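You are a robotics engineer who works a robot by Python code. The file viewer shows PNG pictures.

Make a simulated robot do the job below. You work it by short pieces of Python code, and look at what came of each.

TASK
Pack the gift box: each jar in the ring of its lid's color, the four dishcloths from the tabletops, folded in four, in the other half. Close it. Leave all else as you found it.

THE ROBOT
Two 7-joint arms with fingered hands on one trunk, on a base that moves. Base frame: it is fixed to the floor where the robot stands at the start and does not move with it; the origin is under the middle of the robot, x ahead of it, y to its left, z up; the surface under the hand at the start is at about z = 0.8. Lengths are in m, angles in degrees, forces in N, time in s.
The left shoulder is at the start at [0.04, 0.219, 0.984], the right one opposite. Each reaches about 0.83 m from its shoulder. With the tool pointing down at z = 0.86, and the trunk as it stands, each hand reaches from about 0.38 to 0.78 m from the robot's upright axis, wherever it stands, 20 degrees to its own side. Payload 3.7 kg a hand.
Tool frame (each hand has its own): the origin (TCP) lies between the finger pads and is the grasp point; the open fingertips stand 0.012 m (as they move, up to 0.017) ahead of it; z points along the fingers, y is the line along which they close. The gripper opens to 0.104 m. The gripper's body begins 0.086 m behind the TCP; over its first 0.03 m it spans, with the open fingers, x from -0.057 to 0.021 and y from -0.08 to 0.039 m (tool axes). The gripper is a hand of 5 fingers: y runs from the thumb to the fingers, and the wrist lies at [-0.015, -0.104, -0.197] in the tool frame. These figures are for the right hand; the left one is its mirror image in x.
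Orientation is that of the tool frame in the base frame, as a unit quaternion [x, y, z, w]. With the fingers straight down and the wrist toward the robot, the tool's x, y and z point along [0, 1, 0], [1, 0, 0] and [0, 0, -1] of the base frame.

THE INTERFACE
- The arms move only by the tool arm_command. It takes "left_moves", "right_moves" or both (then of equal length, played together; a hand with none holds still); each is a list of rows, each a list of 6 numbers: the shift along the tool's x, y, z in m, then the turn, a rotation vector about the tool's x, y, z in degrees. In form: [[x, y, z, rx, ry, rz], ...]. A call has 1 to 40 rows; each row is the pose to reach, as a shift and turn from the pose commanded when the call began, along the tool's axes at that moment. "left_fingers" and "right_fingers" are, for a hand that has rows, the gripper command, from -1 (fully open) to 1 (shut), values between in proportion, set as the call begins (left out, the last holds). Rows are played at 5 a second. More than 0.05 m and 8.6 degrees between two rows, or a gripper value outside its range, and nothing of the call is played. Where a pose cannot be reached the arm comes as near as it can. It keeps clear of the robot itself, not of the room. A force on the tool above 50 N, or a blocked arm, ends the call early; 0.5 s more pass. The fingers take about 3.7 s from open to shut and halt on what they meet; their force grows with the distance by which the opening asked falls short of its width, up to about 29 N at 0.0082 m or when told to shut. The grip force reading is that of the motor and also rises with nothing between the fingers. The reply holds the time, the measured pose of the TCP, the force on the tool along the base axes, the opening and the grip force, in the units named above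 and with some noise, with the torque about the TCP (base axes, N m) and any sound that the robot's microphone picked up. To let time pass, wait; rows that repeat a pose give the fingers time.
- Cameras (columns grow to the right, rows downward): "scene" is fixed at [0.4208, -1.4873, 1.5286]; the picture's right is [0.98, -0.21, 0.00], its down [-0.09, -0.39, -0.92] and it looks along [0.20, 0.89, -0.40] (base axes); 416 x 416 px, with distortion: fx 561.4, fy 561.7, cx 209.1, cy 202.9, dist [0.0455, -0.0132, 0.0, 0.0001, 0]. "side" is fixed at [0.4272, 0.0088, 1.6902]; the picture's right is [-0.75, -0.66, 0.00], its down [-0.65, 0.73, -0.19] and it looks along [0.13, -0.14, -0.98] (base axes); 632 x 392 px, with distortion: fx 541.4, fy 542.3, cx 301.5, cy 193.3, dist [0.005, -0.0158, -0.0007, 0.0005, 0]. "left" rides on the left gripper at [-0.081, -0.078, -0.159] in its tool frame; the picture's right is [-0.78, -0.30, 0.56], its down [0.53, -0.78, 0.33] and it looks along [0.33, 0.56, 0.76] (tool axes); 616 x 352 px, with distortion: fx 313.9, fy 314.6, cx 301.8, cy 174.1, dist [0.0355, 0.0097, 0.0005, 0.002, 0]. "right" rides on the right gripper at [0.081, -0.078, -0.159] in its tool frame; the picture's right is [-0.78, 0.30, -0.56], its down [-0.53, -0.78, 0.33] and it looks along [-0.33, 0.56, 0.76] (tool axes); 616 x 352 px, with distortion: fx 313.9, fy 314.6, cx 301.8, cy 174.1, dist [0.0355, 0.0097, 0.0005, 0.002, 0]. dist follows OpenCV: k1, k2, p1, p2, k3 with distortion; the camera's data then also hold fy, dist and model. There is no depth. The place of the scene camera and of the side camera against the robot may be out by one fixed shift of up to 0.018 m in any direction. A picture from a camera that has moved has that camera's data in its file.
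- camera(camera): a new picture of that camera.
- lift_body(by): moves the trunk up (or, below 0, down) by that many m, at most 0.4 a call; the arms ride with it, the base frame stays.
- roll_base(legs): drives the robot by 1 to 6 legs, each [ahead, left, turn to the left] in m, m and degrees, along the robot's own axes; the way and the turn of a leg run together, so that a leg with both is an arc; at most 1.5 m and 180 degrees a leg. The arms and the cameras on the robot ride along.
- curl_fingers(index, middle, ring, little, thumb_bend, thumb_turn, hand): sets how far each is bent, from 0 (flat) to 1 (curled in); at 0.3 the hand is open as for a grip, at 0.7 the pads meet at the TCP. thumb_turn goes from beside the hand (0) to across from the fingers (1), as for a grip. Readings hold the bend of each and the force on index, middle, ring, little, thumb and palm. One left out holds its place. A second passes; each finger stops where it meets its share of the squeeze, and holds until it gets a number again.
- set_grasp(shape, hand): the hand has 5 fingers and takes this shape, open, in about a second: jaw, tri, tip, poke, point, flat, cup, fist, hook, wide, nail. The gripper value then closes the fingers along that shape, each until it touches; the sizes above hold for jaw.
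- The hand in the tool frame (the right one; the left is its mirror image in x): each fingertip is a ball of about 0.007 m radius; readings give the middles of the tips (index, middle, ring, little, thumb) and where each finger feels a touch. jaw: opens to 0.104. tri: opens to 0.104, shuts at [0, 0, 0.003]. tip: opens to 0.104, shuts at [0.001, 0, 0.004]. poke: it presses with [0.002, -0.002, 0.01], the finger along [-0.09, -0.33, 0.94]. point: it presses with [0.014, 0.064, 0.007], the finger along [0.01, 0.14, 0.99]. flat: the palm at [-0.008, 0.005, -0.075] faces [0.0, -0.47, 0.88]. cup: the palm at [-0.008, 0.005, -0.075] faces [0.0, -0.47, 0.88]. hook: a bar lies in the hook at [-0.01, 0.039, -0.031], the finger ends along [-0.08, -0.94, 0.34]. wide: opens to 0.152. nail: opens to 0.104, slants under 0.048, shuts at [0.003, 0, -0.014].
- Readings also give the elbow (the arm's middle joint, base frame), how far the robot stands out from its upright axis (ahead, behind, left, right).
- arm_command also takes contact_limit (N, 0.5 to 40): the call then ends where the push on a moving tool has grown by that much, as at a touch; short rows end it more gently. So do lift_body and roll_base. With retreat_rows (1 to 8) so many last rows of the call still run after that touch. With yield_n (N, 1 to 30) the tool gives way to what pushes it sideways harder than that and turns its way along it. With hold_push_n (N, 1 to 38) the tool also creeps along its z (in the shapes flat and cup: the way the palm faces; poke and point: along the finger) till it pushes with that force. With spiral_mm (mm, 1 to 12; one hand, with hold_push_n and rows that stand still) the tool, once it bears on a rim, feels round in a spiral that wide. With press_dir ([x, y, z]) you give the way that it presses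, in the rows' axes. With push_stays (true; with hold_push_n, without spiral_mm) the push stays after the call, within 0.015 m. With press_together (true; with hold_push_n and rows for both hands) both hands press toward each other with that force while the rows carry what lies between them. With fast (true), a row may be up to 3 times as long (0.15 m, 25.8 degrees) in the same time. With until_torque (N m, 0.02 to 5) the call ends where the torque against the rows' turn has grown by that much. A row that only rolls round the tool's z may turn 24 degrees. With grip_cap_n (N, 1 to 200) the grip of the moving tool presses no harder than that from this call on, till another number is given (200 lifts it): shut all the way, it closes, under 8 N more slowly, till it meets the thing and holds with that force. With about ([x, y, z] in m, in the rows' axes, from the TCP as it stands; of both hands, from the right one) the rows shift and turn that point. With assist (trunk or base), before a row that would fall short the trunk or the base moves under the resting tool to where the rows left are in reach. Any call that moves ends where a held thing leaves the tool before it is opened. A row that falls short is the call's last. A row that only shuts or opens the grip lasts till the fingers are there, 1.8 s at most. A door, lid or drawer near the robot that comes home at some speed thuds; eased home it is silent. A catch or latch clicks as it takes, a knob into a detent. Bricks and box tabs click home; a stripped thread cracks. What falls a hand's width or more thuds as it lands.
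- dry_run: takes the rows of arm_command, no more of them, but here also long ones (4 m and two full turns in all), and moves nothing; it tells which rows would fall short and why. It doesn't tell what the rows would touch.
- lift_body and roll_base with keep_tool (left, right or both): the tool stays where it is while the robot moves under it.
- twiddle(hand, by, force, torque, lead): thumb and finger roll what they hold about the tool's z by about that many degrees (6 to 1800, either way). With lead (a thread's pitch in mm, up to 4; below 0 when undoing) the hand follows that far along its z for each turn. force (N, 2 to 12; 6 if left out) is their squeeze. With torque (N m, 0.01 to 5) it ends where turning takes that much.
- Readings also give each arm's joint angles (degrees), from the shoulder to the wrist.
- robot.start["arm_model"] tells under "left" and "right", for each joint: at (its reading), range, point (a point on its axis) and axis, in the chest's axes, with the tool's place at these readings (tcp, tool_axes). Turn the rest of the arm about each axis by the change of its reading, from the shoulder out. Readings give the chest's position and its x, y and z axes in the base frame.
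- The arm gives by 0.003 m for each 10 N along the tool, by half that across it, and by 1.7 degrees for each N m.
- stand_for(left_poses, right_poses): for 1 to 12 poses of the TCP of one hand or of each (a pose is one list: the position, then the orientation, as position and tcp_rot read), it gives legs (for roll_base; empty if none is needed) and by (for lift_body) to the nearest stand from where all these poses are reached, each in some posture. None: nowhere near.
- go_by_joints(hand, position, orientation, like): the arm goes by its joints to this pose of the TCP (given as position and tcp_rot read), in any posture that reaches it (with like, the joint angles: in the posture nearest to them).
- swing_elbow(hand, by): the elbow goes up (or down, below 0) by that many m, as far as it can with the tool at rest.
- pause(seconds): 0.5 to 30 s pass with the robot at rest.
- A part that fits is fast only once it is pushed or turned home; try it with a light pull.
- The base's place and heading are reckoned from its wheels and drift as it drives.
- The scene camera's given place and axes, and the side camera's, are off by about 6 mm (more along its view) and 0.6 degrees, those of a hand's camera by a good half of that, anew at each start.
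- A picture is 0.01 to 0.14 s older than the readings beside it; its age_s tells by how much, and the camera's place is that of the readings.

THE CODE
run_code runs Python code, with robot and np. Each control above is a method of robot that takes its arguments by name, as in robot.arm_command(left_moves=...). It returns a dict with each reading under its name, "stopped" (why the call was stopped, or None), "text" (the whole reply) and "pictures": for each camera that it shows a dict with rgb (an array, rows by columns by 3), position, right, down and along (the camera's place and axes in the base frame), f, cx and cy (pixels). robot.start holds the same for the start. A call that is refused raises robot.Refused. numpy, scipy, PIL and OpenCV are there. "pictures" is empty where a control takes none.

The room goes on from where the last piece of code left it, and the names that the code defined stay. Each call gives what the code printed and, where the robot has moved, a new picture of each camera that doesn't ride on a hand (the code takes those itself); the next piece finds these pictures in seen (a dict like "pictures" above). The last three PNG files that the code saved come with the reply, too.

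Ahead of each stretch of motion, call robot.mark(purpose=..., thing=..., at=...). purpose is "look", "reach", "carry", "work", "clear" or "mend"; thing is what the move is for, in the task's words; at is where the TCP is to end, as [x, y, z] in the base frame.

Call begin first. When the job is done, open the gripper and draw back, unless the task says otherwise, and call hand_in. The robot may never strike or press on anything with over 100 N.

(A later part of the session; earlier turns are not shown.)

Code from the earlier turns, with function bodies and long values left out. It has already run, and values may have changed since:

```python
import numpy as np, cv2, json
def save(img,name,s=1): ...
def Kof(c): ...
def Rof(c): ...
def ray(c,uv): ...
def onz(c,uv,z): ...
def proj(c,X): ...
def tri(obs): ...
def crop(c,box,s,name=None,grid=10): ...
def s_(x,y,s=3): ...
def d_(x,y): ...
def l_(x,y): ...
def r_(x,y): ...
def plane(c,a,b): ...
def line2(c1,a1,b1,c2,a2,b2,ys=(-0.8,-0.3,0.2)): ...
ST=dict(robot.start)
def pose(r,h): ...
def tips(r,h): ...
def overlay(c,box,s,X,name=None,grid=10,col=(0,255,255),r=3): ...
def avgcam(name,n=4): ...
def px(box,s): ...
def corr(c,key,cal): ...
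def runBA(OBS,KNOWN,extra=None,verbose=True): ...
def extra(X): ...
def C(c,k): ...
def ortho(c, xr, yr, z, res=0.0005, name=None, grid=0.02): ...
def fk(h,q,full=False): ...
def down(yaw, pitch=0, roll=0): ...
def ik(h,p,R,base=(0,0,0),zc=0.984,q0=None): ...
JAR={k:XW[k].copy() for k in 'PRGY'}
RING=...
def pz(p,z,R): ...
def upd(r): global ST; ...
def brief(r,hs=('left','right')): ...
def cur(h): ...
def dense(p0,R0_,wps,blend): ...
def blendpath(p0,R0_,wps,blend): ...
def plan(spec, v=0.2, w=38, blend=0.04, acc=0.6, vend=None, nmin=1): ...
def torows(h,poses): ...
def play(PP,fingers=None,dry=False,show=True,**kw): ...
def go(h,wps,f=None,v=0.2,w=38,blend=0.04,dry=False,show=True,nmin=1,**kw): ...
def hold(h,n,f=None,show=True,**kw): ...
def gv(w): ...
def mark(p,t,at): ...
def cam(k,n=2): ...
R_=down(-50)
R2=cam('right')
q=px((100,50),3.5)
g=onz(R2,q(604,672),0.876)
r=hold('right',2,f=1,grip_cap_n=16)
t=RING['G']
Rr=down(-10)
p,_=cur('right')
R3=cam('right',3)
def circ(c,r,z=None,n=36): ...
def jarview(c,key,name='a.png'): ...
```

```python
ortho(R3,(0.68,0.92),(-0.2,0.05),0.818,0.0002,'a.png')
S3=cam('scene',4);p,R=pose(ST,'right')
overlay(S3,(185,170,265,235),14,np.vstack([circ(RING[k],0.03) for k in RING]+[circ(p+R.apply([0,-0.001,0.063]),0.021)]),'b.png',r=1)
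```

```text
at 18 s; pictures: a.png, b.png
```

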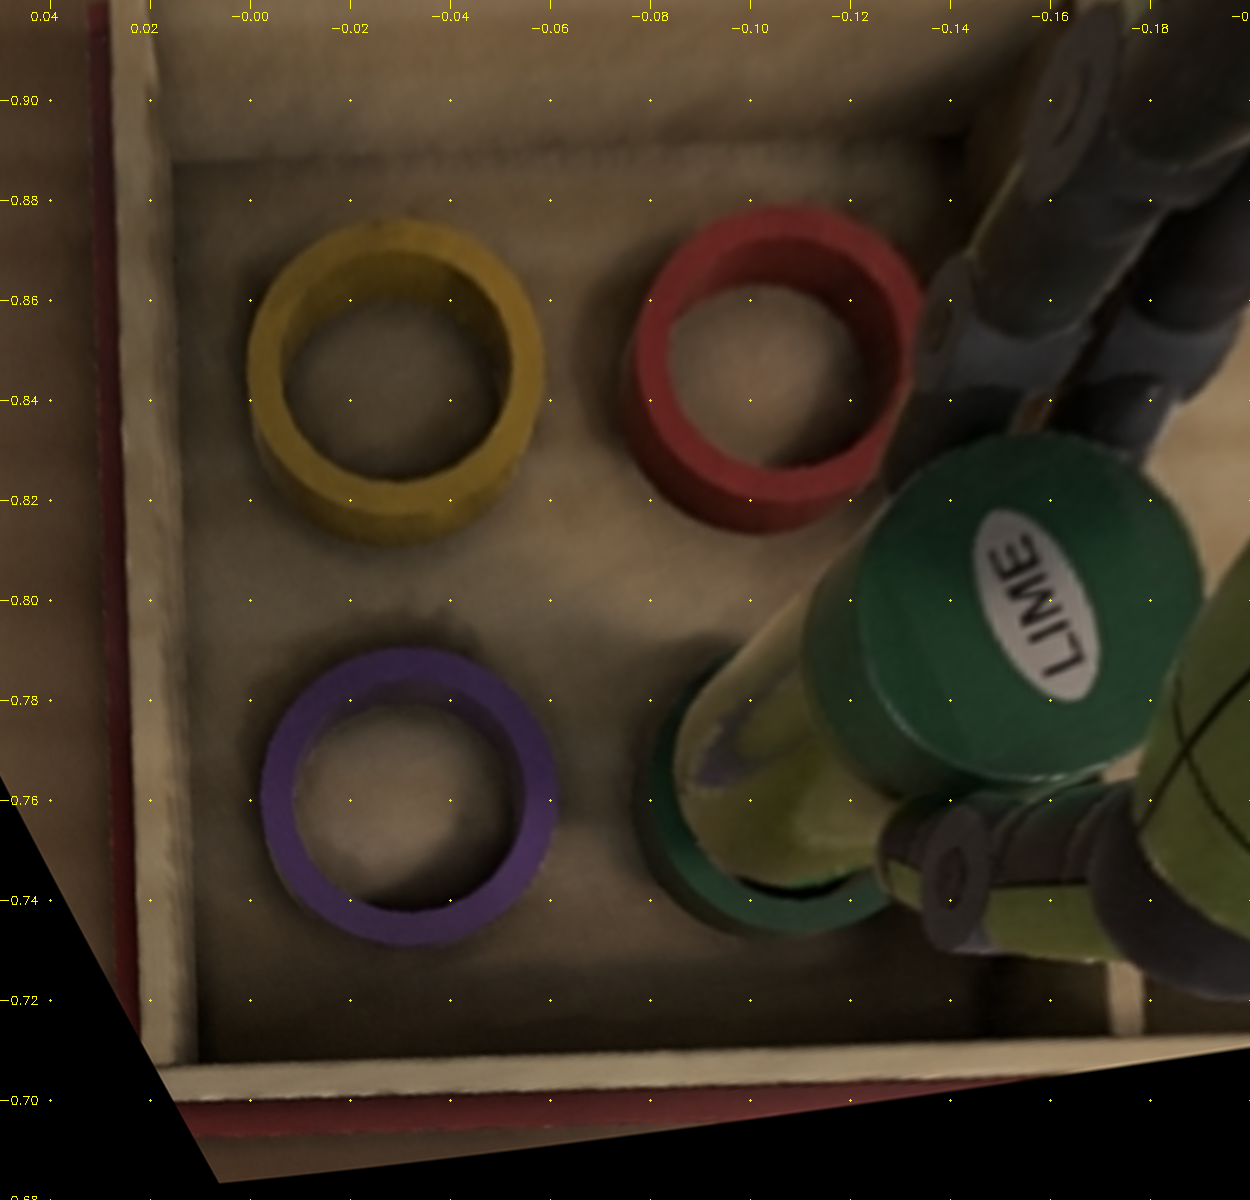

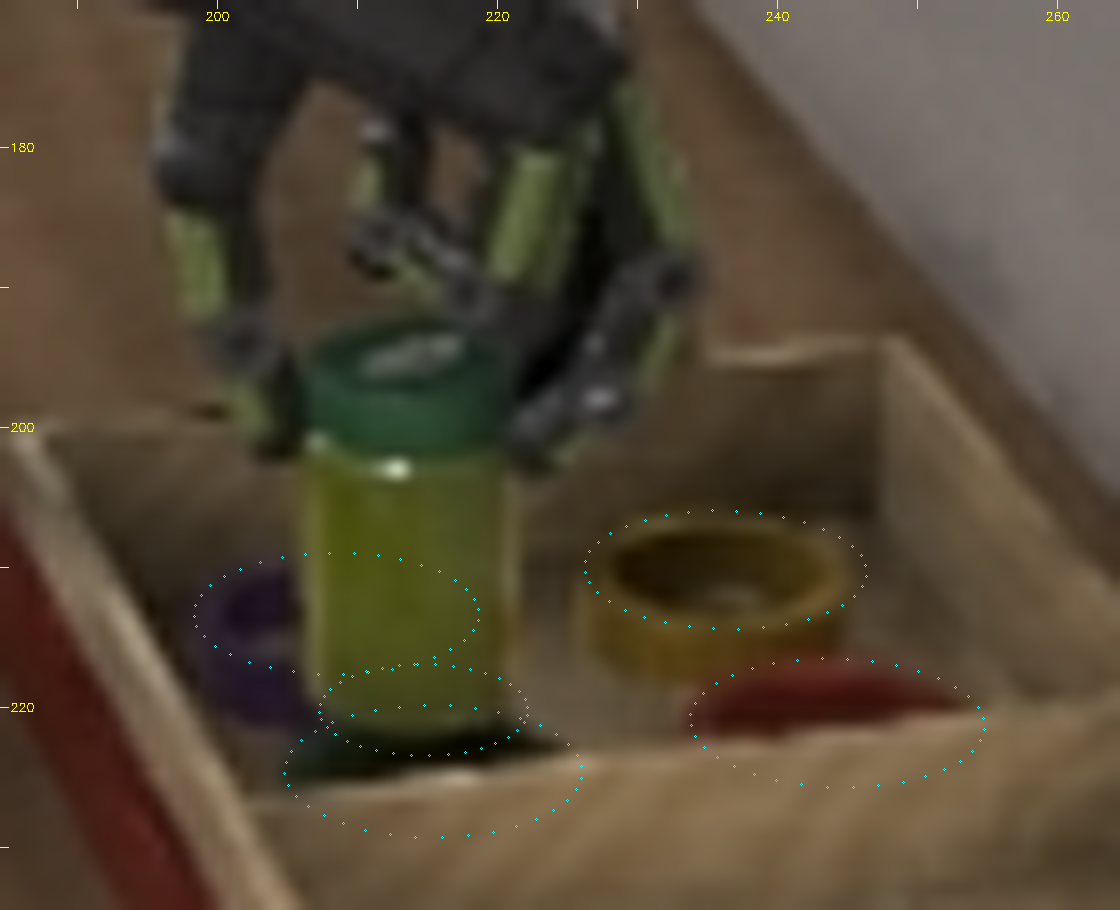

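```python
for k in RING: RING[k]=RING[k]+[-0.001,-0.0058,0.001]
t=RING['G']+[0.001,-0.0008,0]
r=go('right',[((t[0],t[1],0.888),Rr),((t[0],t[1],0.860),Rr)],v=0.04,blend=0.002,contact_limit=4)
R4=cam('right',2);jarview(R4,'G')
```

```text
t 20.1 stopped: stopped in row 5 (right hand): the force on the tool changed by as much as was asked; the commanded pose now lies on the row's line, as far along as the tool got base [0.1549, -0.0025, -0.2] chest z 1.0832
  right [ 0.7638 -0.1094  0.8653] yaw -10.0 z [-0. -0. -1.] F [0.1, -0.4, -0.9] w 0.0343 gf 15.9 [8.8, 7.4, 0.1, 0.1, 15.5, 0.0] 
     q [81.1, 25.9, -80.2, 84.7, -133.0, 81.0, -111.2] elb [0.483, -0.3419, 1.042]
  >> right joints allow a turn about the tool's z of: [80.0, -40.0]
  >> stops so far: 1
  >> stopped in row 5 (right hand): the force on the tool changed by as much as was asked; the commanded pose now lies on the row's line, as far along as the tool got
at 20 s; pictures: scene, side, a.png
```

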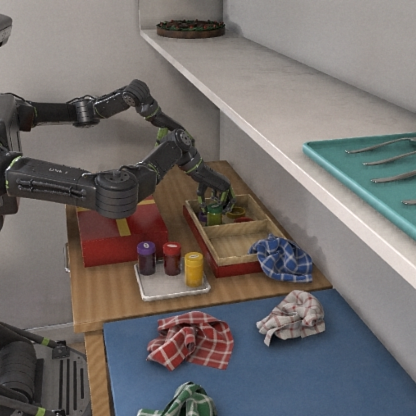

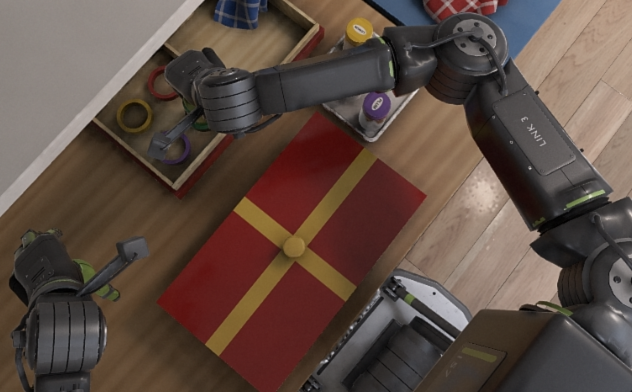

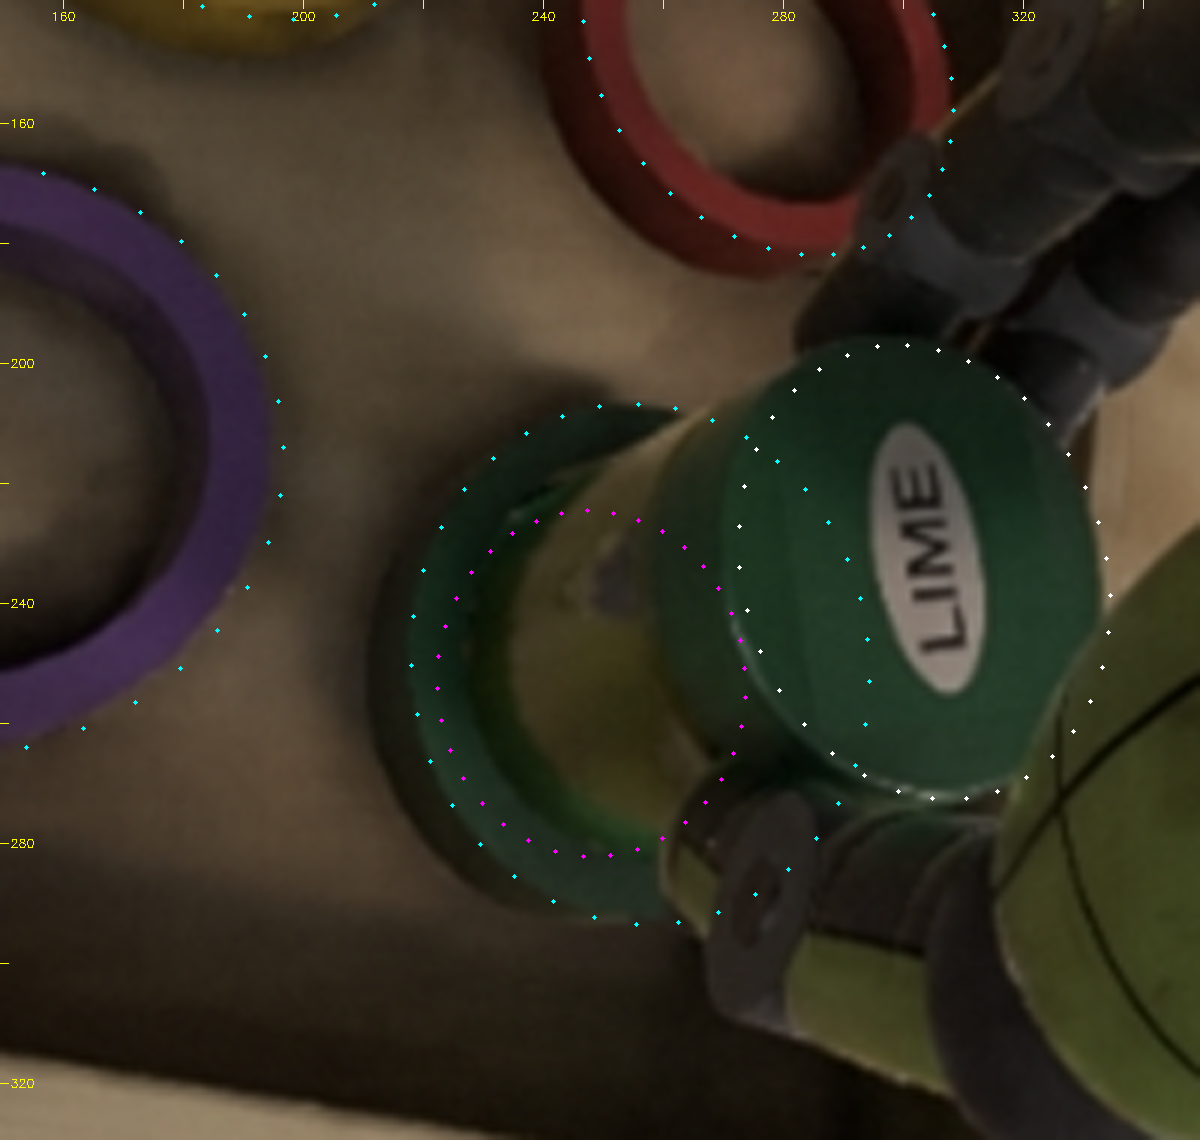

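```python
def release_to(nxt,Rn,name,prev):
    p,R=cur('right')
    mark('clear',prev,[p[0],p[1],0.92])
    hold('right',2,f=gv(0.062),show=False)
    mark('reach',name,[nxt[0],nxt[1],0.865])
    go('right',[((p[0],p[1],0.935),R),((nxt[0],nxt[1],0.935),Rn),((nxt[0],nxt[1],0.903),Rn)],blend=[0.025,0.025])
    return cam('right')
def label(c,X,rad=30):
    u=proj(c,X)[0];im=c['rgb'].astype(int);hsv=cv2.cvtColor(c['rgb'],cv2.COLOR_RGB2HSV)
    yy,xx=np.mgrid[:im.shape[0],:im.shape[1]];near=(xx-u[0])**2+(yy-u[1])**2<rad**2
    m=((hsv[...,1]<75)&(hsv[...,2]>0.6*np.percentile(hsv[...,2][near&(hsv[...,1]<75)],90))&near).astype(np.uint8)
    m=cv2.morphologyEx(m,cv2.MORPH_CLOSE,np.ones((3,3)))
    cs,_=cv2.findContours(m,cv2.RETR_EXTERNAL,cv2.CHAIN_APPROX_NONE)
    cs=[cv2.convexHull(k) for k in cs if cv2.contourArea(k)>40]
    def ctr(k): M=cv2.moments(k);return np.array([M['m10'],M['m01']])/M['m00']
    k=min(cs,key=lambda k:np.linalg.norm(ctr(k)-u));return ctr(k),cv2.contourArea(k)
JAR['Y']=np.array([0.6515,-0.3657,0.876]);JAR['R']=np.array([0.6092,-0.3018,0.876])
R_=down(-10)
c=release_to(JAR['Y'],R_,'yellow jar','green jar')
u,a=label(c,JAR['Y']);g=onz(c,u,0.876);print(u,a,g)
overlay(c,(100,50,500,352),3,[JAR['Y'],g],'a.png',20)
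```

```text
t 25.0 stopped: None base [0.1549, -0.0025, -0.2] chest z 1.0835
  right [ 0.6516 -0.3661  0.9014] yaw -10.0 z [ 0.  0. -1.] F [0.0, 0.2, 0.1] w 0.063 gf 0.0 [0.0, 0.0, 0.0, 0.1, 0.0, 0.0] 
     q [78.0, 73.6, -72.8, 110.9, -118.7, 71.1, -130.2] elb [0.2992, -0.52, 1.067]
  >> right joints allow a turn about the tool's z of: [320.0, -30.0]
  >> stops so far: 1
[273.5372 246.8878] 414.5 [ 0.6485 -0.366   0.876 ]
at 25 s; pictures: scene, side, a.png
```

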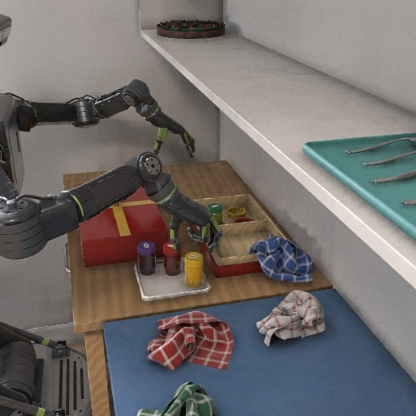

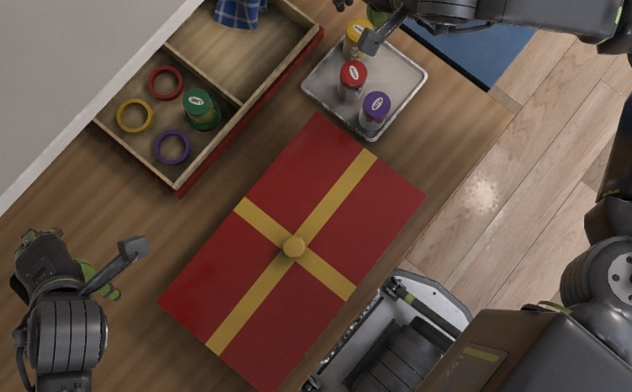

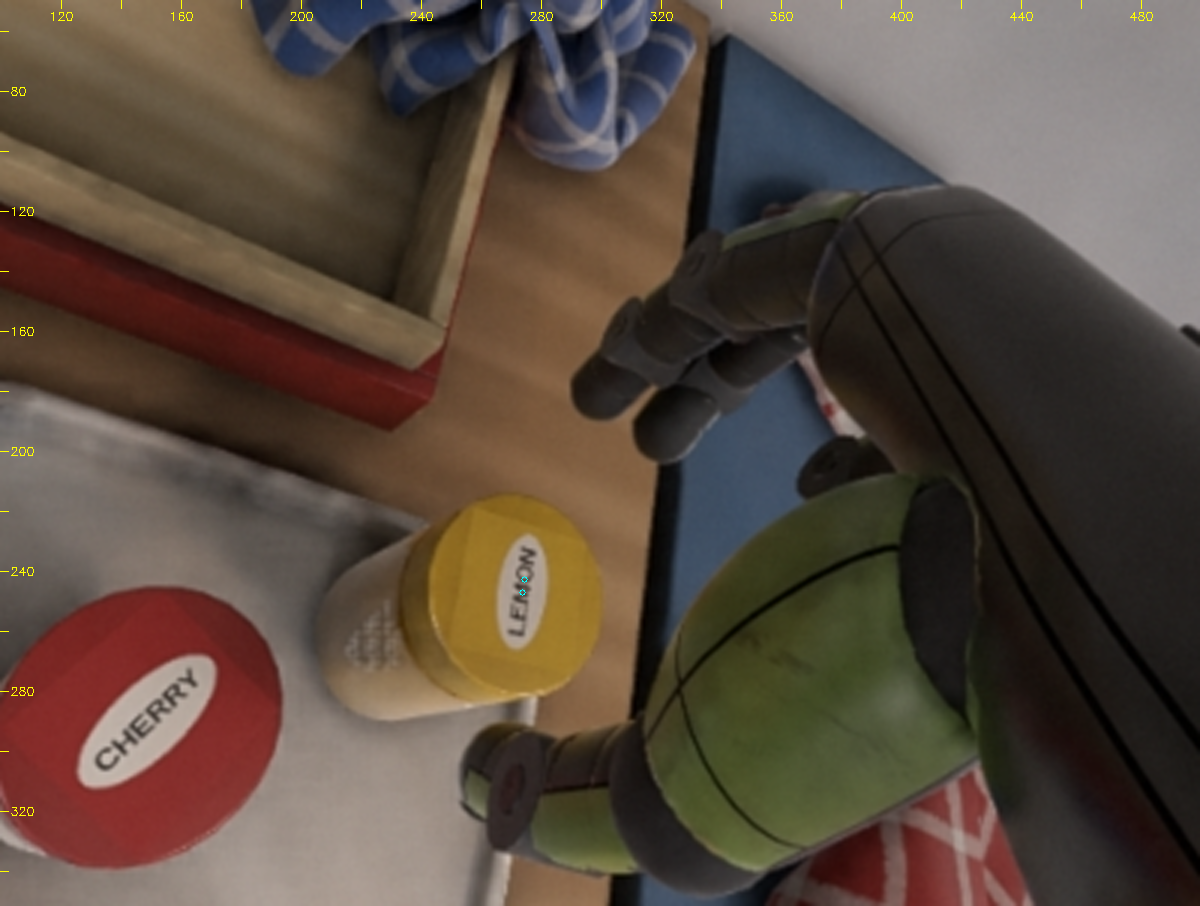

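```python
def grab_carry(g,R_,key,name,Rr,off=(0.001,-0.0003)):
    gg=g+R_.apply([0,0.001,0])
    go('right',[((gg[0],gg[1],0.864),R_)],v=0.1,show=False)
    r=hold('right',2,f=1,grip_cap_n=16)
    if not(0.03<r['right_gripper_width']<0.042): return None
    t=RING[key]+[off[0],off[1],0]
    mark('carry',name,[t[0],t[1],0.865])
    go('right',[((gg[0],gg[1],0.962),R_),((t[0],t[1],0.962),Rr),((t[0],t[1],0.891),Rr)],blend=[0.02,0.025])
    c=cam('right',3);jarview(c,key);return c
Rr=down(5)
c=grab_carry(g,R_,'Y','yellow jar',Rr)
```

```text
t 28.1 stopped: None base [0.1549, -0.0025, -0.2] chest z 1.0835
  right [ 0.6496 -0.3658  0.8618] yaw -10.0 z [ 0.  0. -1.] F [0.5, -0.3, 0.4] w 0.034 gf 16.0 [7.7, 7.0, 0.1, 0.1, 14.1, 0.1] 
     q [73.2, 74.0, -74.9, 111.3, -123.3, 66.0, -127.4] elb [0.295, -0.521, 1.0582]
  >> right joints allow a turn about the tool's z of: [320.0, -30.0]
  >> stops so far: 1
t 32.5 stopped: None base [0.1549, -0.0025, -0.2] chest z 1.0837
  right [ 0.8464 -0.0292  0.891 ] yaw 4.9 z [ 0.  0. -1.] F [0.2, 0.1, -1.2] w 0.034 gf 16.3 [7.3, 7.0, 0.1, 0.0, 14.9, 0.0] 
     q [86.1, 5.8, -79.0, 48.4, -123.3, 65.8, -139.1] elb [0.509, -0.234, 1.067]
  >> right joints allow a turn about the tool's z of: [40.0, -20.0]
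  >> stops so far: 1
at 32 s; pictures: scene, side, a.png
```

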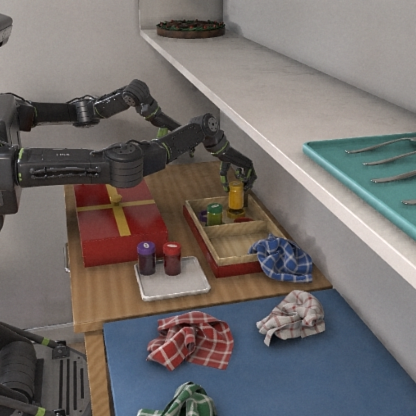

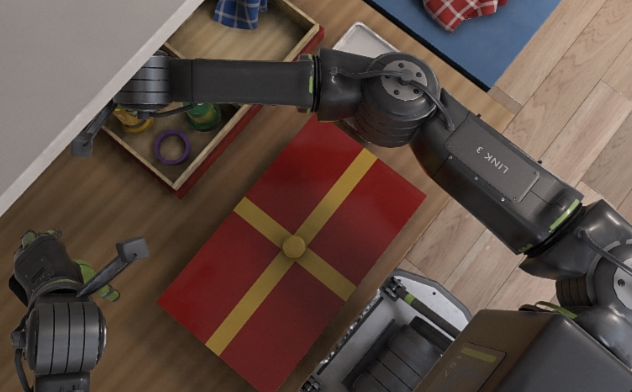

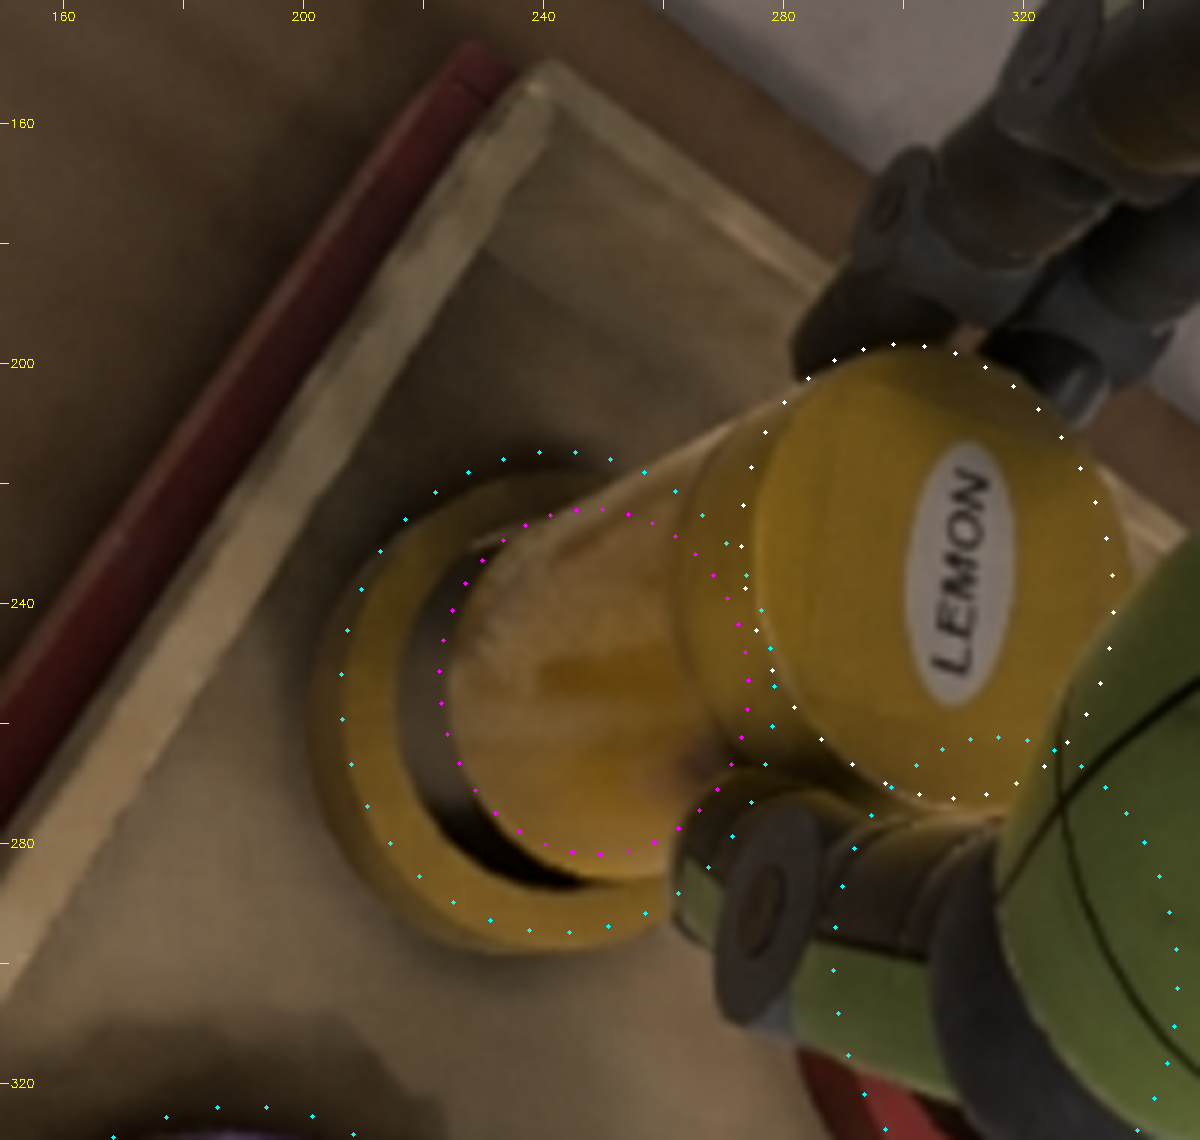

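```python
def setdown(t,Rr):
    r=go('right',[((t[0],t[1],0.886),Rr),((t[0],t[1],0.858),Rr)],v=0.04,blend=0.002,contact_limit=4)
    return r['right_position'][2]<0.869
ok=setdown((0.847,-0.0282),Rr)
if ok:
    R_=down(-55)
    c=release_to(JAR['R'],R_,'red jar','yellow jar')
    u,a=label(c,JAR['R']);g=onz(c,u,0.876);print(u,a,g)
    overlay(c,(100,50,500,352),3,[JAR['R'],g],'a.png',20)
```

```text
t 34.5 stopped: stopped in row 5 (right hand): the force on the tool changed by as much as was asked; the commanded pose now lies on the row's line, as far along as the tool got base [0.1549, -0.0025, -0.2] chest z 1.0837
  right [ 0.8472 -0.0278  0.8634] yaw 4.9 z [ 0.  0. -1.] F [-0.1, -0.6, -1.1] w 0.0333 gf 16.2 [8.4, 7.4, 0.0, 0.0, 15.2, 0.1] 
     q [83.9, 5.3, -80.3, 47.3, -124.3, 63.1, -138.4] elb [0.508, -0.231, 1.054]
  >> right joints allow a turn about the tool's z of: [40.0, -20.0]
  >> stops so far: 1
  >> stopped in row 5 (right hand): the force on the tool changed by as much as was asked; the commanded pose now lies on the row's line, as far along as the tool got
t 40.1 stopped: None base [0.1549, -0.0025, -0.2] chest z 1.0834
  right [ 0.6096 -0.3019  0.901 ] yaw -54.7 z [ 0.01  0.   -1.  ] F [-0.2, -0.6, -1.3] w 0.0627 gf 0.1 [0.1, 0.0, 0.0, 0.0, 0.0, 0.0] 
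     q [96.7, 56.8, -95.1, 119.7, -120.6, 104.8, -66.5] elb [0.3809, -0.4761, 1.1049]
  >> right joints allow a turn about the tool's z of: [260.0, -80.0]
  >> stops so far: 1
[277.3356 241.5842] 444.5 [ 0.61  -0.304  0.876]
at 40 s; pictures: scene, side, a.png
```

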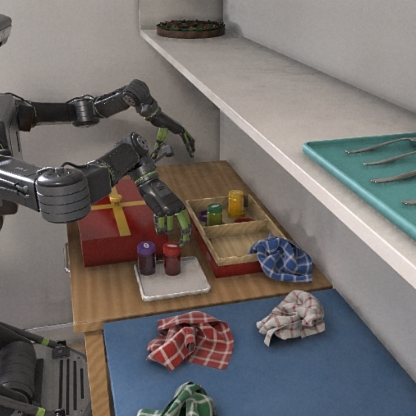

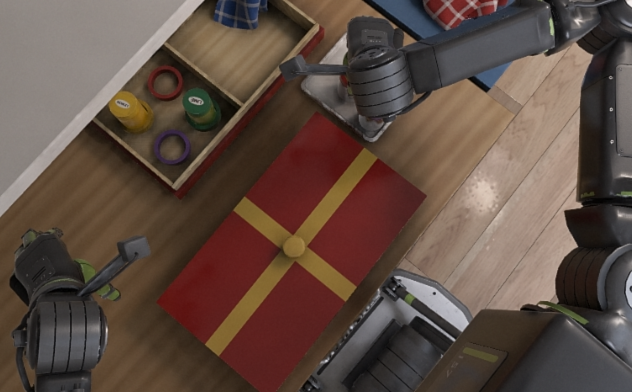

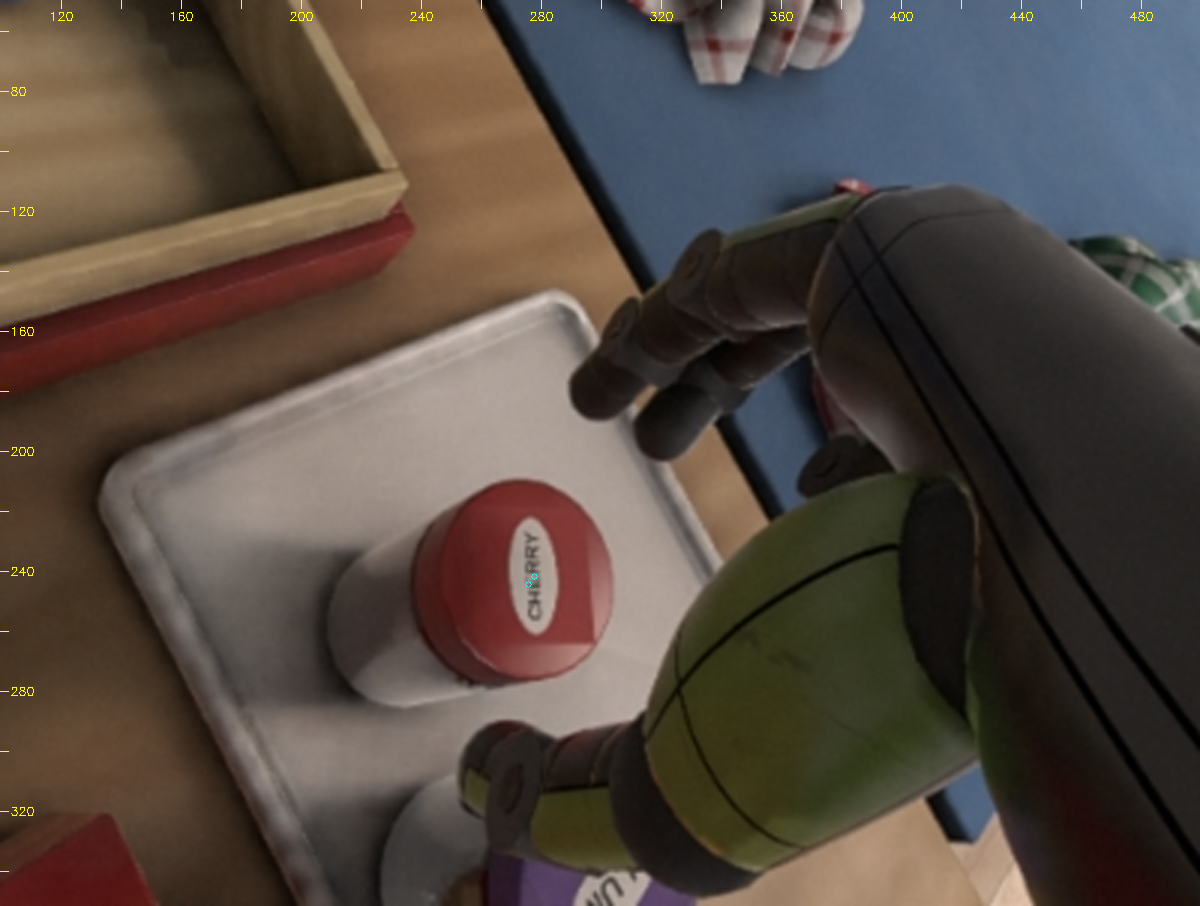

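```python
Rr=down(-15)
c=grab_carry(g,R_,'R','red jar',Rr,off=(0.0005,0.0))
```

```text
t 43.1 stopped: None base [0.1549, -0.0025, -0.2] chest z 1.0834
  right [ 0.6105 -0.3052  0.8619] yaw -54.7 z [ 0.01  0.   -1.  ] F [0.2, -0.3, -1.2] w 0.035 gf 15.8 [8.0, 7.1, 0.0, 0.0, 14.5, 0.0] 
     q [92.2, 57.1, -97.5, 119.4, -125.4, 101.1, -64.4] elb [0.381, -0.4769, 1.0887]
  >> right joints allow a turn about the tool's z of: [260.0, -80.0]
  >> stops so far: 1
t 47.1 stopped: None base [0.1549, -0.0025, -0.2] chest z 1.0827
  right [ 0.8489 -0.1066  0.89  ] yaw -15.1 z [ 0.01 -0.   -1.  ] F [0.0, -0.3, -2.2] w 0.0343 gf 15.7 [7.5, 7.3, 0.0, 0.0, 15.0, 0.0] 
     q [92.5, 12.6, -94.3, 53.7, -118.5, 68.8, -117.2] elb [0.5061, -0.2711, 1.096]
  >> right joints allow a turn about the tool's z of: [30.0, -40.0]
  >> stops so far: 1
at 47 s; pictures: scene, side, a.png
```

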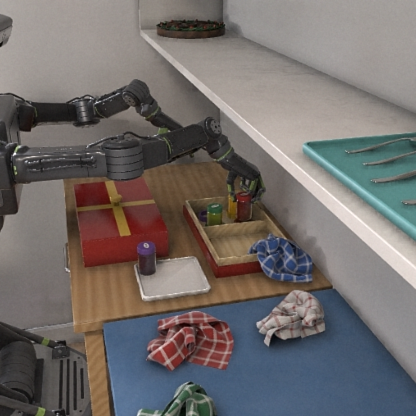

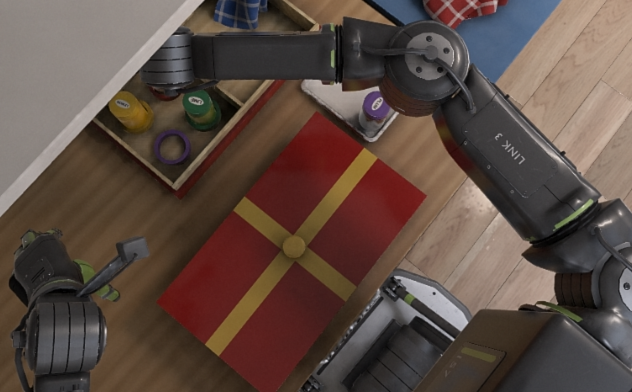

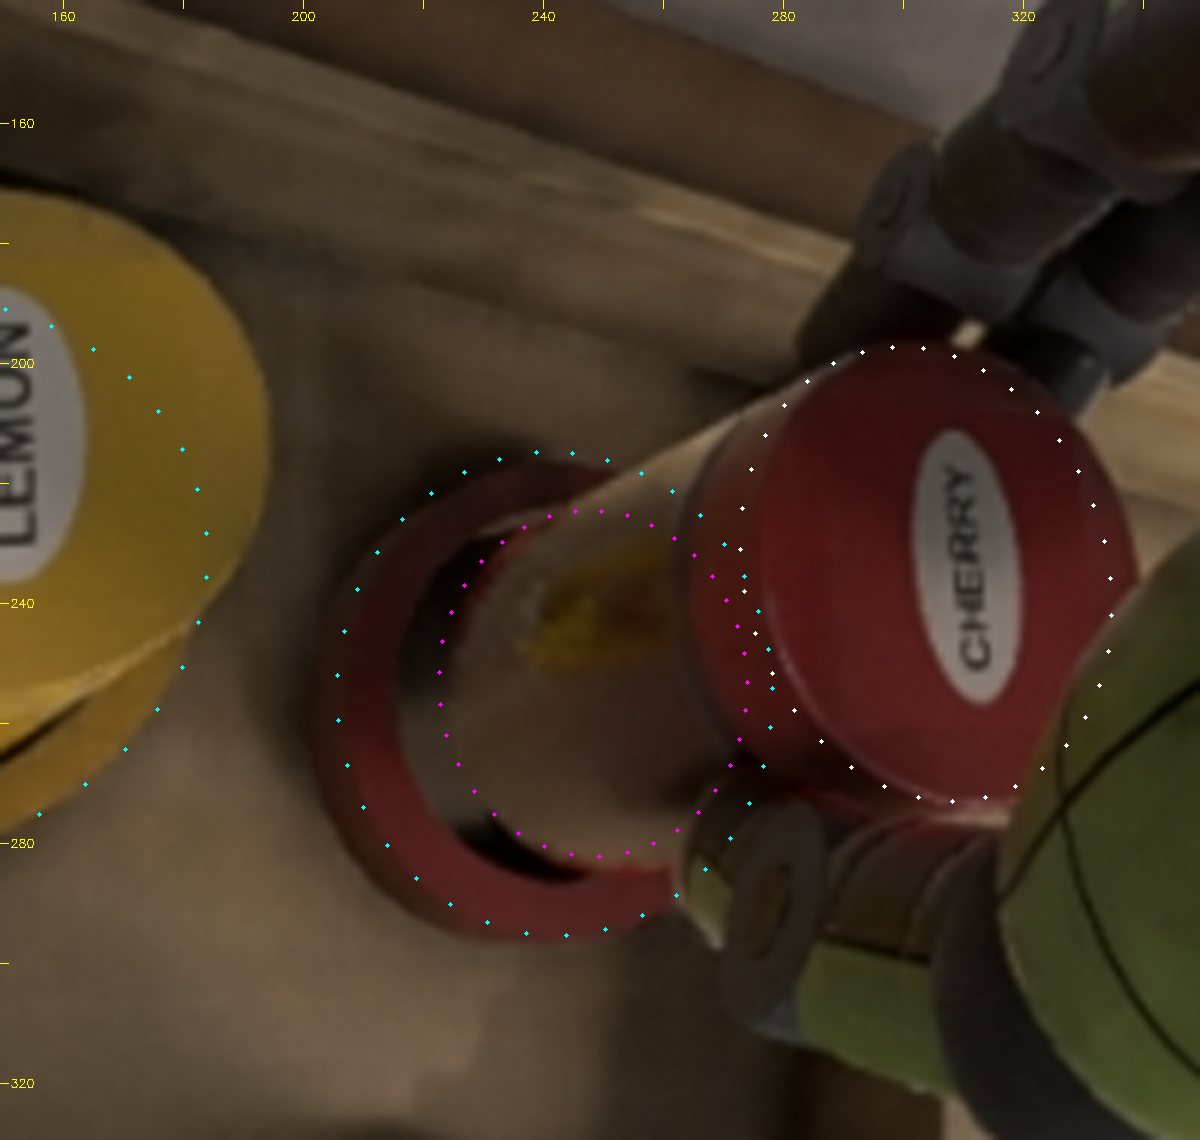

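```python
ok=setdown((0.8503,-0.105),Rr)
if ok:
    R_=down(-15)
    c=release_to(JAR['P'],R_,'purple jar','red jar')
    u,a=label(c,JAR['P']);g=onz(c,u,0.876);print(u,a,g)
    overlay(c,(100,50,500,352),3,[JAR['P'],g],'a.png',20)
```

```text
t 49.1 stopped: stopped in row 5 (right hand): the force on the tool changed by as much as was asked; the commanded pose now lies on the row's line, as far along as the tool got base [0.1549, -0.0025, -0.2] chest z 1.0827
  right [ 0.8501 -0.1048  0.863 ] yaw -15.0 z [ 0.01 -0.   -1.  ] F [0.2, -0.2, -1.2] w 0.0347 gf 15.8 [7.9, 7.7, 0.0, 0.1, 15.4, 0.0] 
     q [90.1, 12.0, -95.3, 52.7, -119.8, 66.4, -116.1] elb [0.507, -0.268, 1.082]
  >> right joints allow a turn about the tool's z of: [30.0, -40.0]
  >> stops so far: 1
  >> stopped in row 5 (right hand): the force on the tool changed by as much as was asked; the commanded pose now lies on the row's line, as far along as the tool got
t 54.5 stopped: None base [0.1549, -0.0025, -0.2] chest z 1.0826
  right [ 0.5469 -0.2878  0.9027] yaw -15.0 z [ 0.  0. -1.] F [0.2, -0.1, -0.2] w 0.0614 gf 0.1 [0.1, 0.1, 0.1, 0.1, 0.1, 0.0] 
     q [97.5, 76.3, -93.7, 138.4, -122.4, 83.0, -100.8] elb [0.286, -0.5253, 1.0941]
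  >> right joints allow a turn about the tool's z of: [300.0, -50.0]
  >> stops so far: 1
[274.8582 240.1479] 465.5 [ 0.5492 -0.2885  0.876 ]
at 54 s; pictures: scene, side, a.png
```

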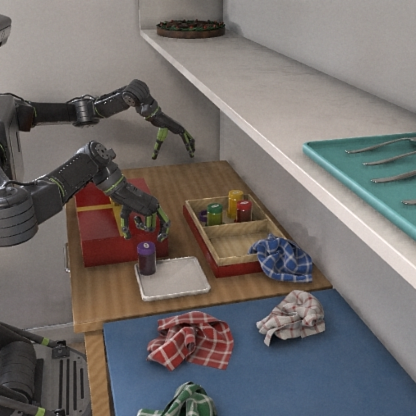

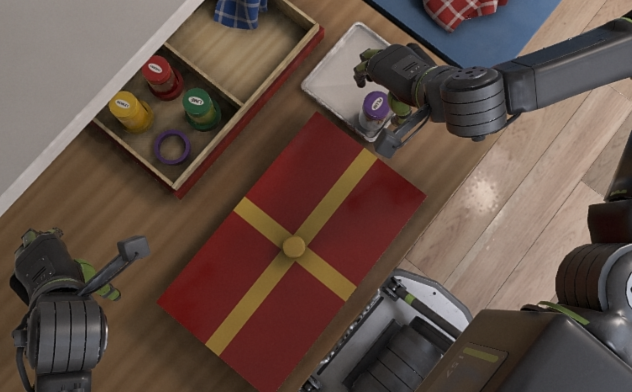

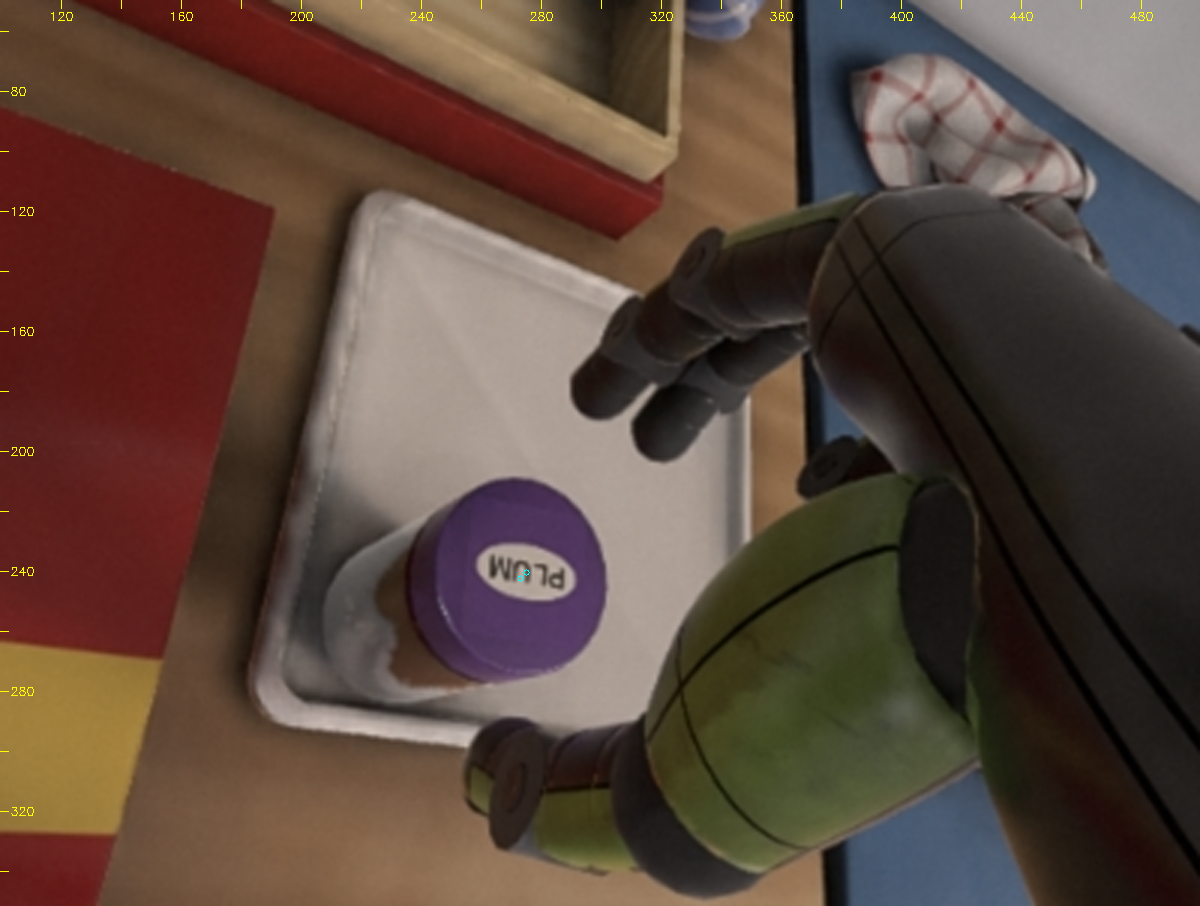

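```python
Rr=down(-15)
c=grab_carry(g,R_,'P','purple jar',Rr,off=(0.0015,0.0003))
```

```text
t 57.6 stopped: None base [0.1549, -0.0025, -0.2] chest z 1.0826
  right [ 0.5502 -0.2891  0.8631] yaw -15.0 z [ 0.  0. -1.] F [0.2, -0.1, 0.1] w 0.0347 gf 13.3 [4.9, 6.3, 0.0, 0.1, 11.3, 0.1] 
     q [91.4, 75.9, -97.0, 137.7, -130.7, 78.8, -98.0] elb [0.289, -0.524, 1.0831]
  >> right joints allow a turn about the tool's z of: [300.0, -50.0]
  >> stops so far: 1
t 61.7 stopped: None base [0.1549, -0.0025, -0.2] chest z 1.0835
  right [ 0.762  -0.0314  0.8906] yaw -15.0 z [-0.  0. -1.] F [-0.4, -0.2, -1.5] w 0.0337 gf 15.9 [7.4, 8.1, 0.0, 0.0, 15.3, 0.1] 
     q [94.6, 12.9, -96.0, 76.5, -121.2, 79.6, -97.0] elb [0.5049, -0.2731, 1.1068]
  >> right joints allow a turn about the tool's z of: [60.0, -50.0]
  >> stops so far: 1
at 62 s; pictures: scene, side, a.png
```

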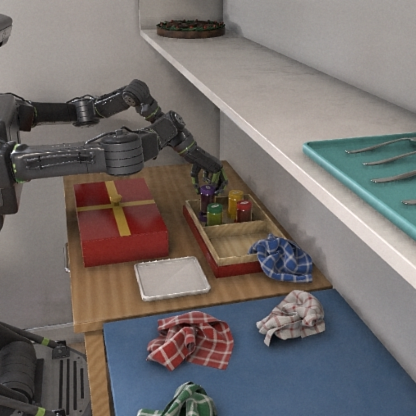

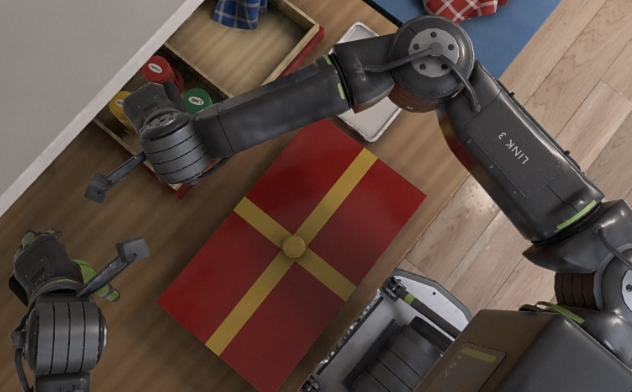

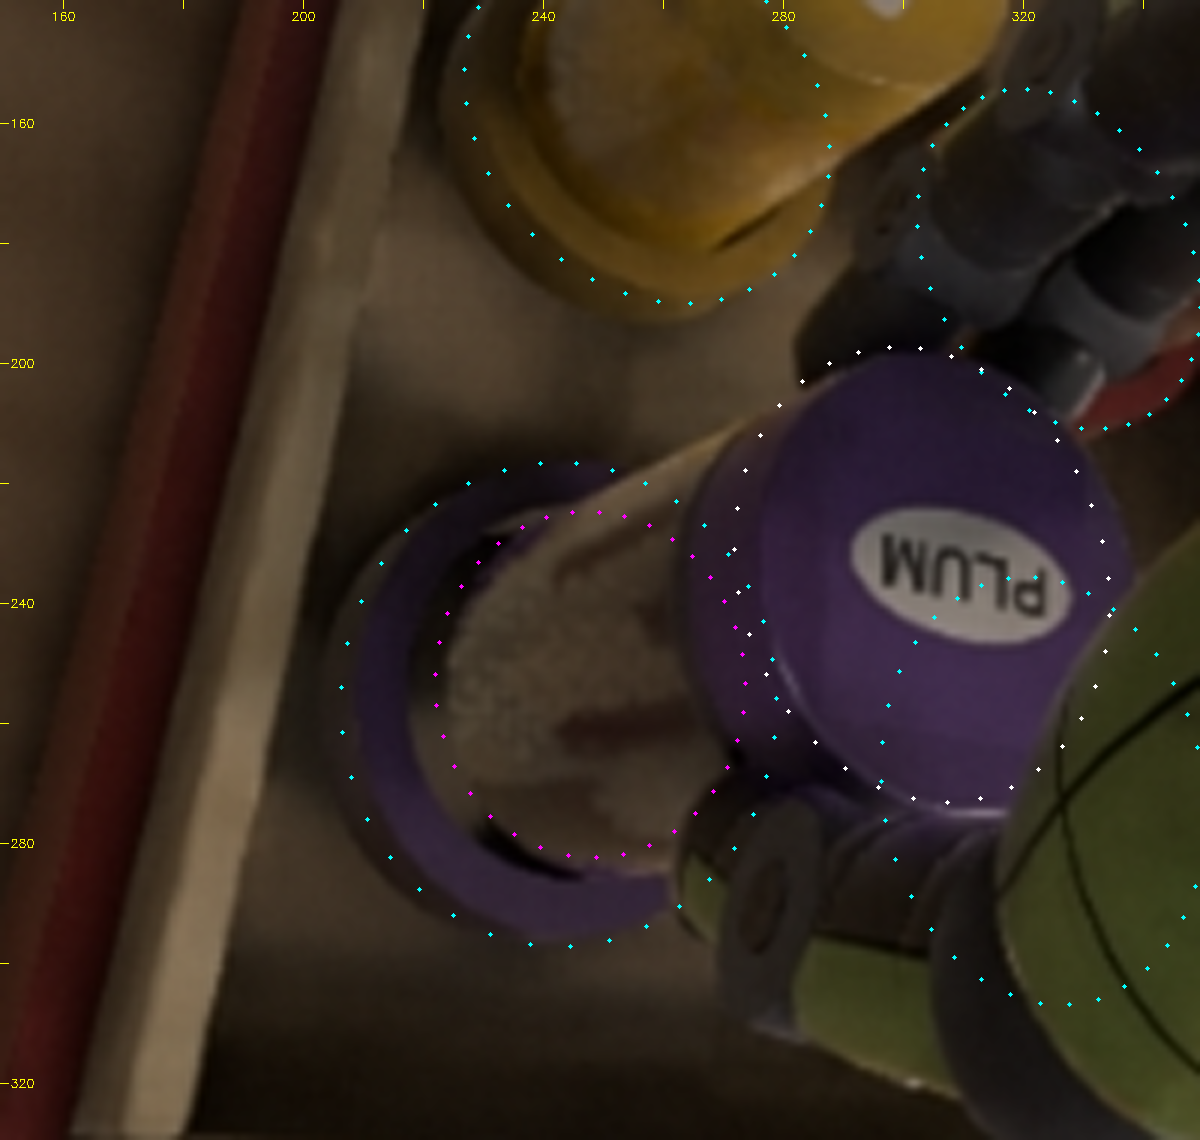

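```python
ok=setdown((0.763,-0.0311),Rr)
if ok:
    p,R=cur('right')
    mark('clear','purple jar',[p[0],p[1],0.93])
    hold('right',2,f=gv(0.058),show=False)
    mark('reach','blue dishcloth',[0.80,-0.27,0.93])
    go('right',[((p[0],p[1],0.935),R),((0.80,-0.29,0.95),down(-25))],blend=0.025)
    B1=cam('right',3);save(B1['rgb'],'a.png',2.4)
    S1=cam('scene',4);crop(S1,(235,220,335,300),12,'b.png')
```

```text
t 63.7 stopped: stopped in row 5 (right hand): the force on the tool changed by as much as was asked; the commanded pose now lies on the row's line, as far along as the tool got base [0.1549, -0.0025, -0.2] chest z 1.0835
  right [ 0.7631 -0.031   0.8646] yaw -15.0 z [-0.  0. -1.] F [0.5, -0.2, -0.7] w 0.034 gf 16.1 [7.5, 8.6, 0.1, 0.1, 15.6, 0.1] 
     q [92.3, 12.6, -97.5, 76.0, -123.1, 77.7, -95.6] elb [0.5058, -0.2711, 1.0941]
  >> right joints allow a turn about the tool's z of: [60.0, -50.0]
  >> stops so far: 1
  >> stopped in row 5 (right hand): the force on the tool changed by as much as was asked; the commanded pose now lies on the row's line, as far along as the tool got
t 68.4 stopped: None base [0.1549, -0.0025, -0.2] chest z 1.0834
  right [ 0.7995 -0.2903  0.9501] yaw -24.7 z [-0. -0. -1.] F [-0.1, -0.4, 0.4] w 0.0591 gf 0.2 [0.0, 0.1, 0.0, 0.1, 0.0, 0.0] 
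     q [99.8, 39.9, -94.1, 74.6, -115.6, 75.6, -117.7] elb [0.4451, -0.41, 1.1261]
  >> right joints allow a turn about the tool's z of: [70.0, -40.0]
  >> stops so far: 1
at 68 s; pictures: scene, side, a.png, b.png
```

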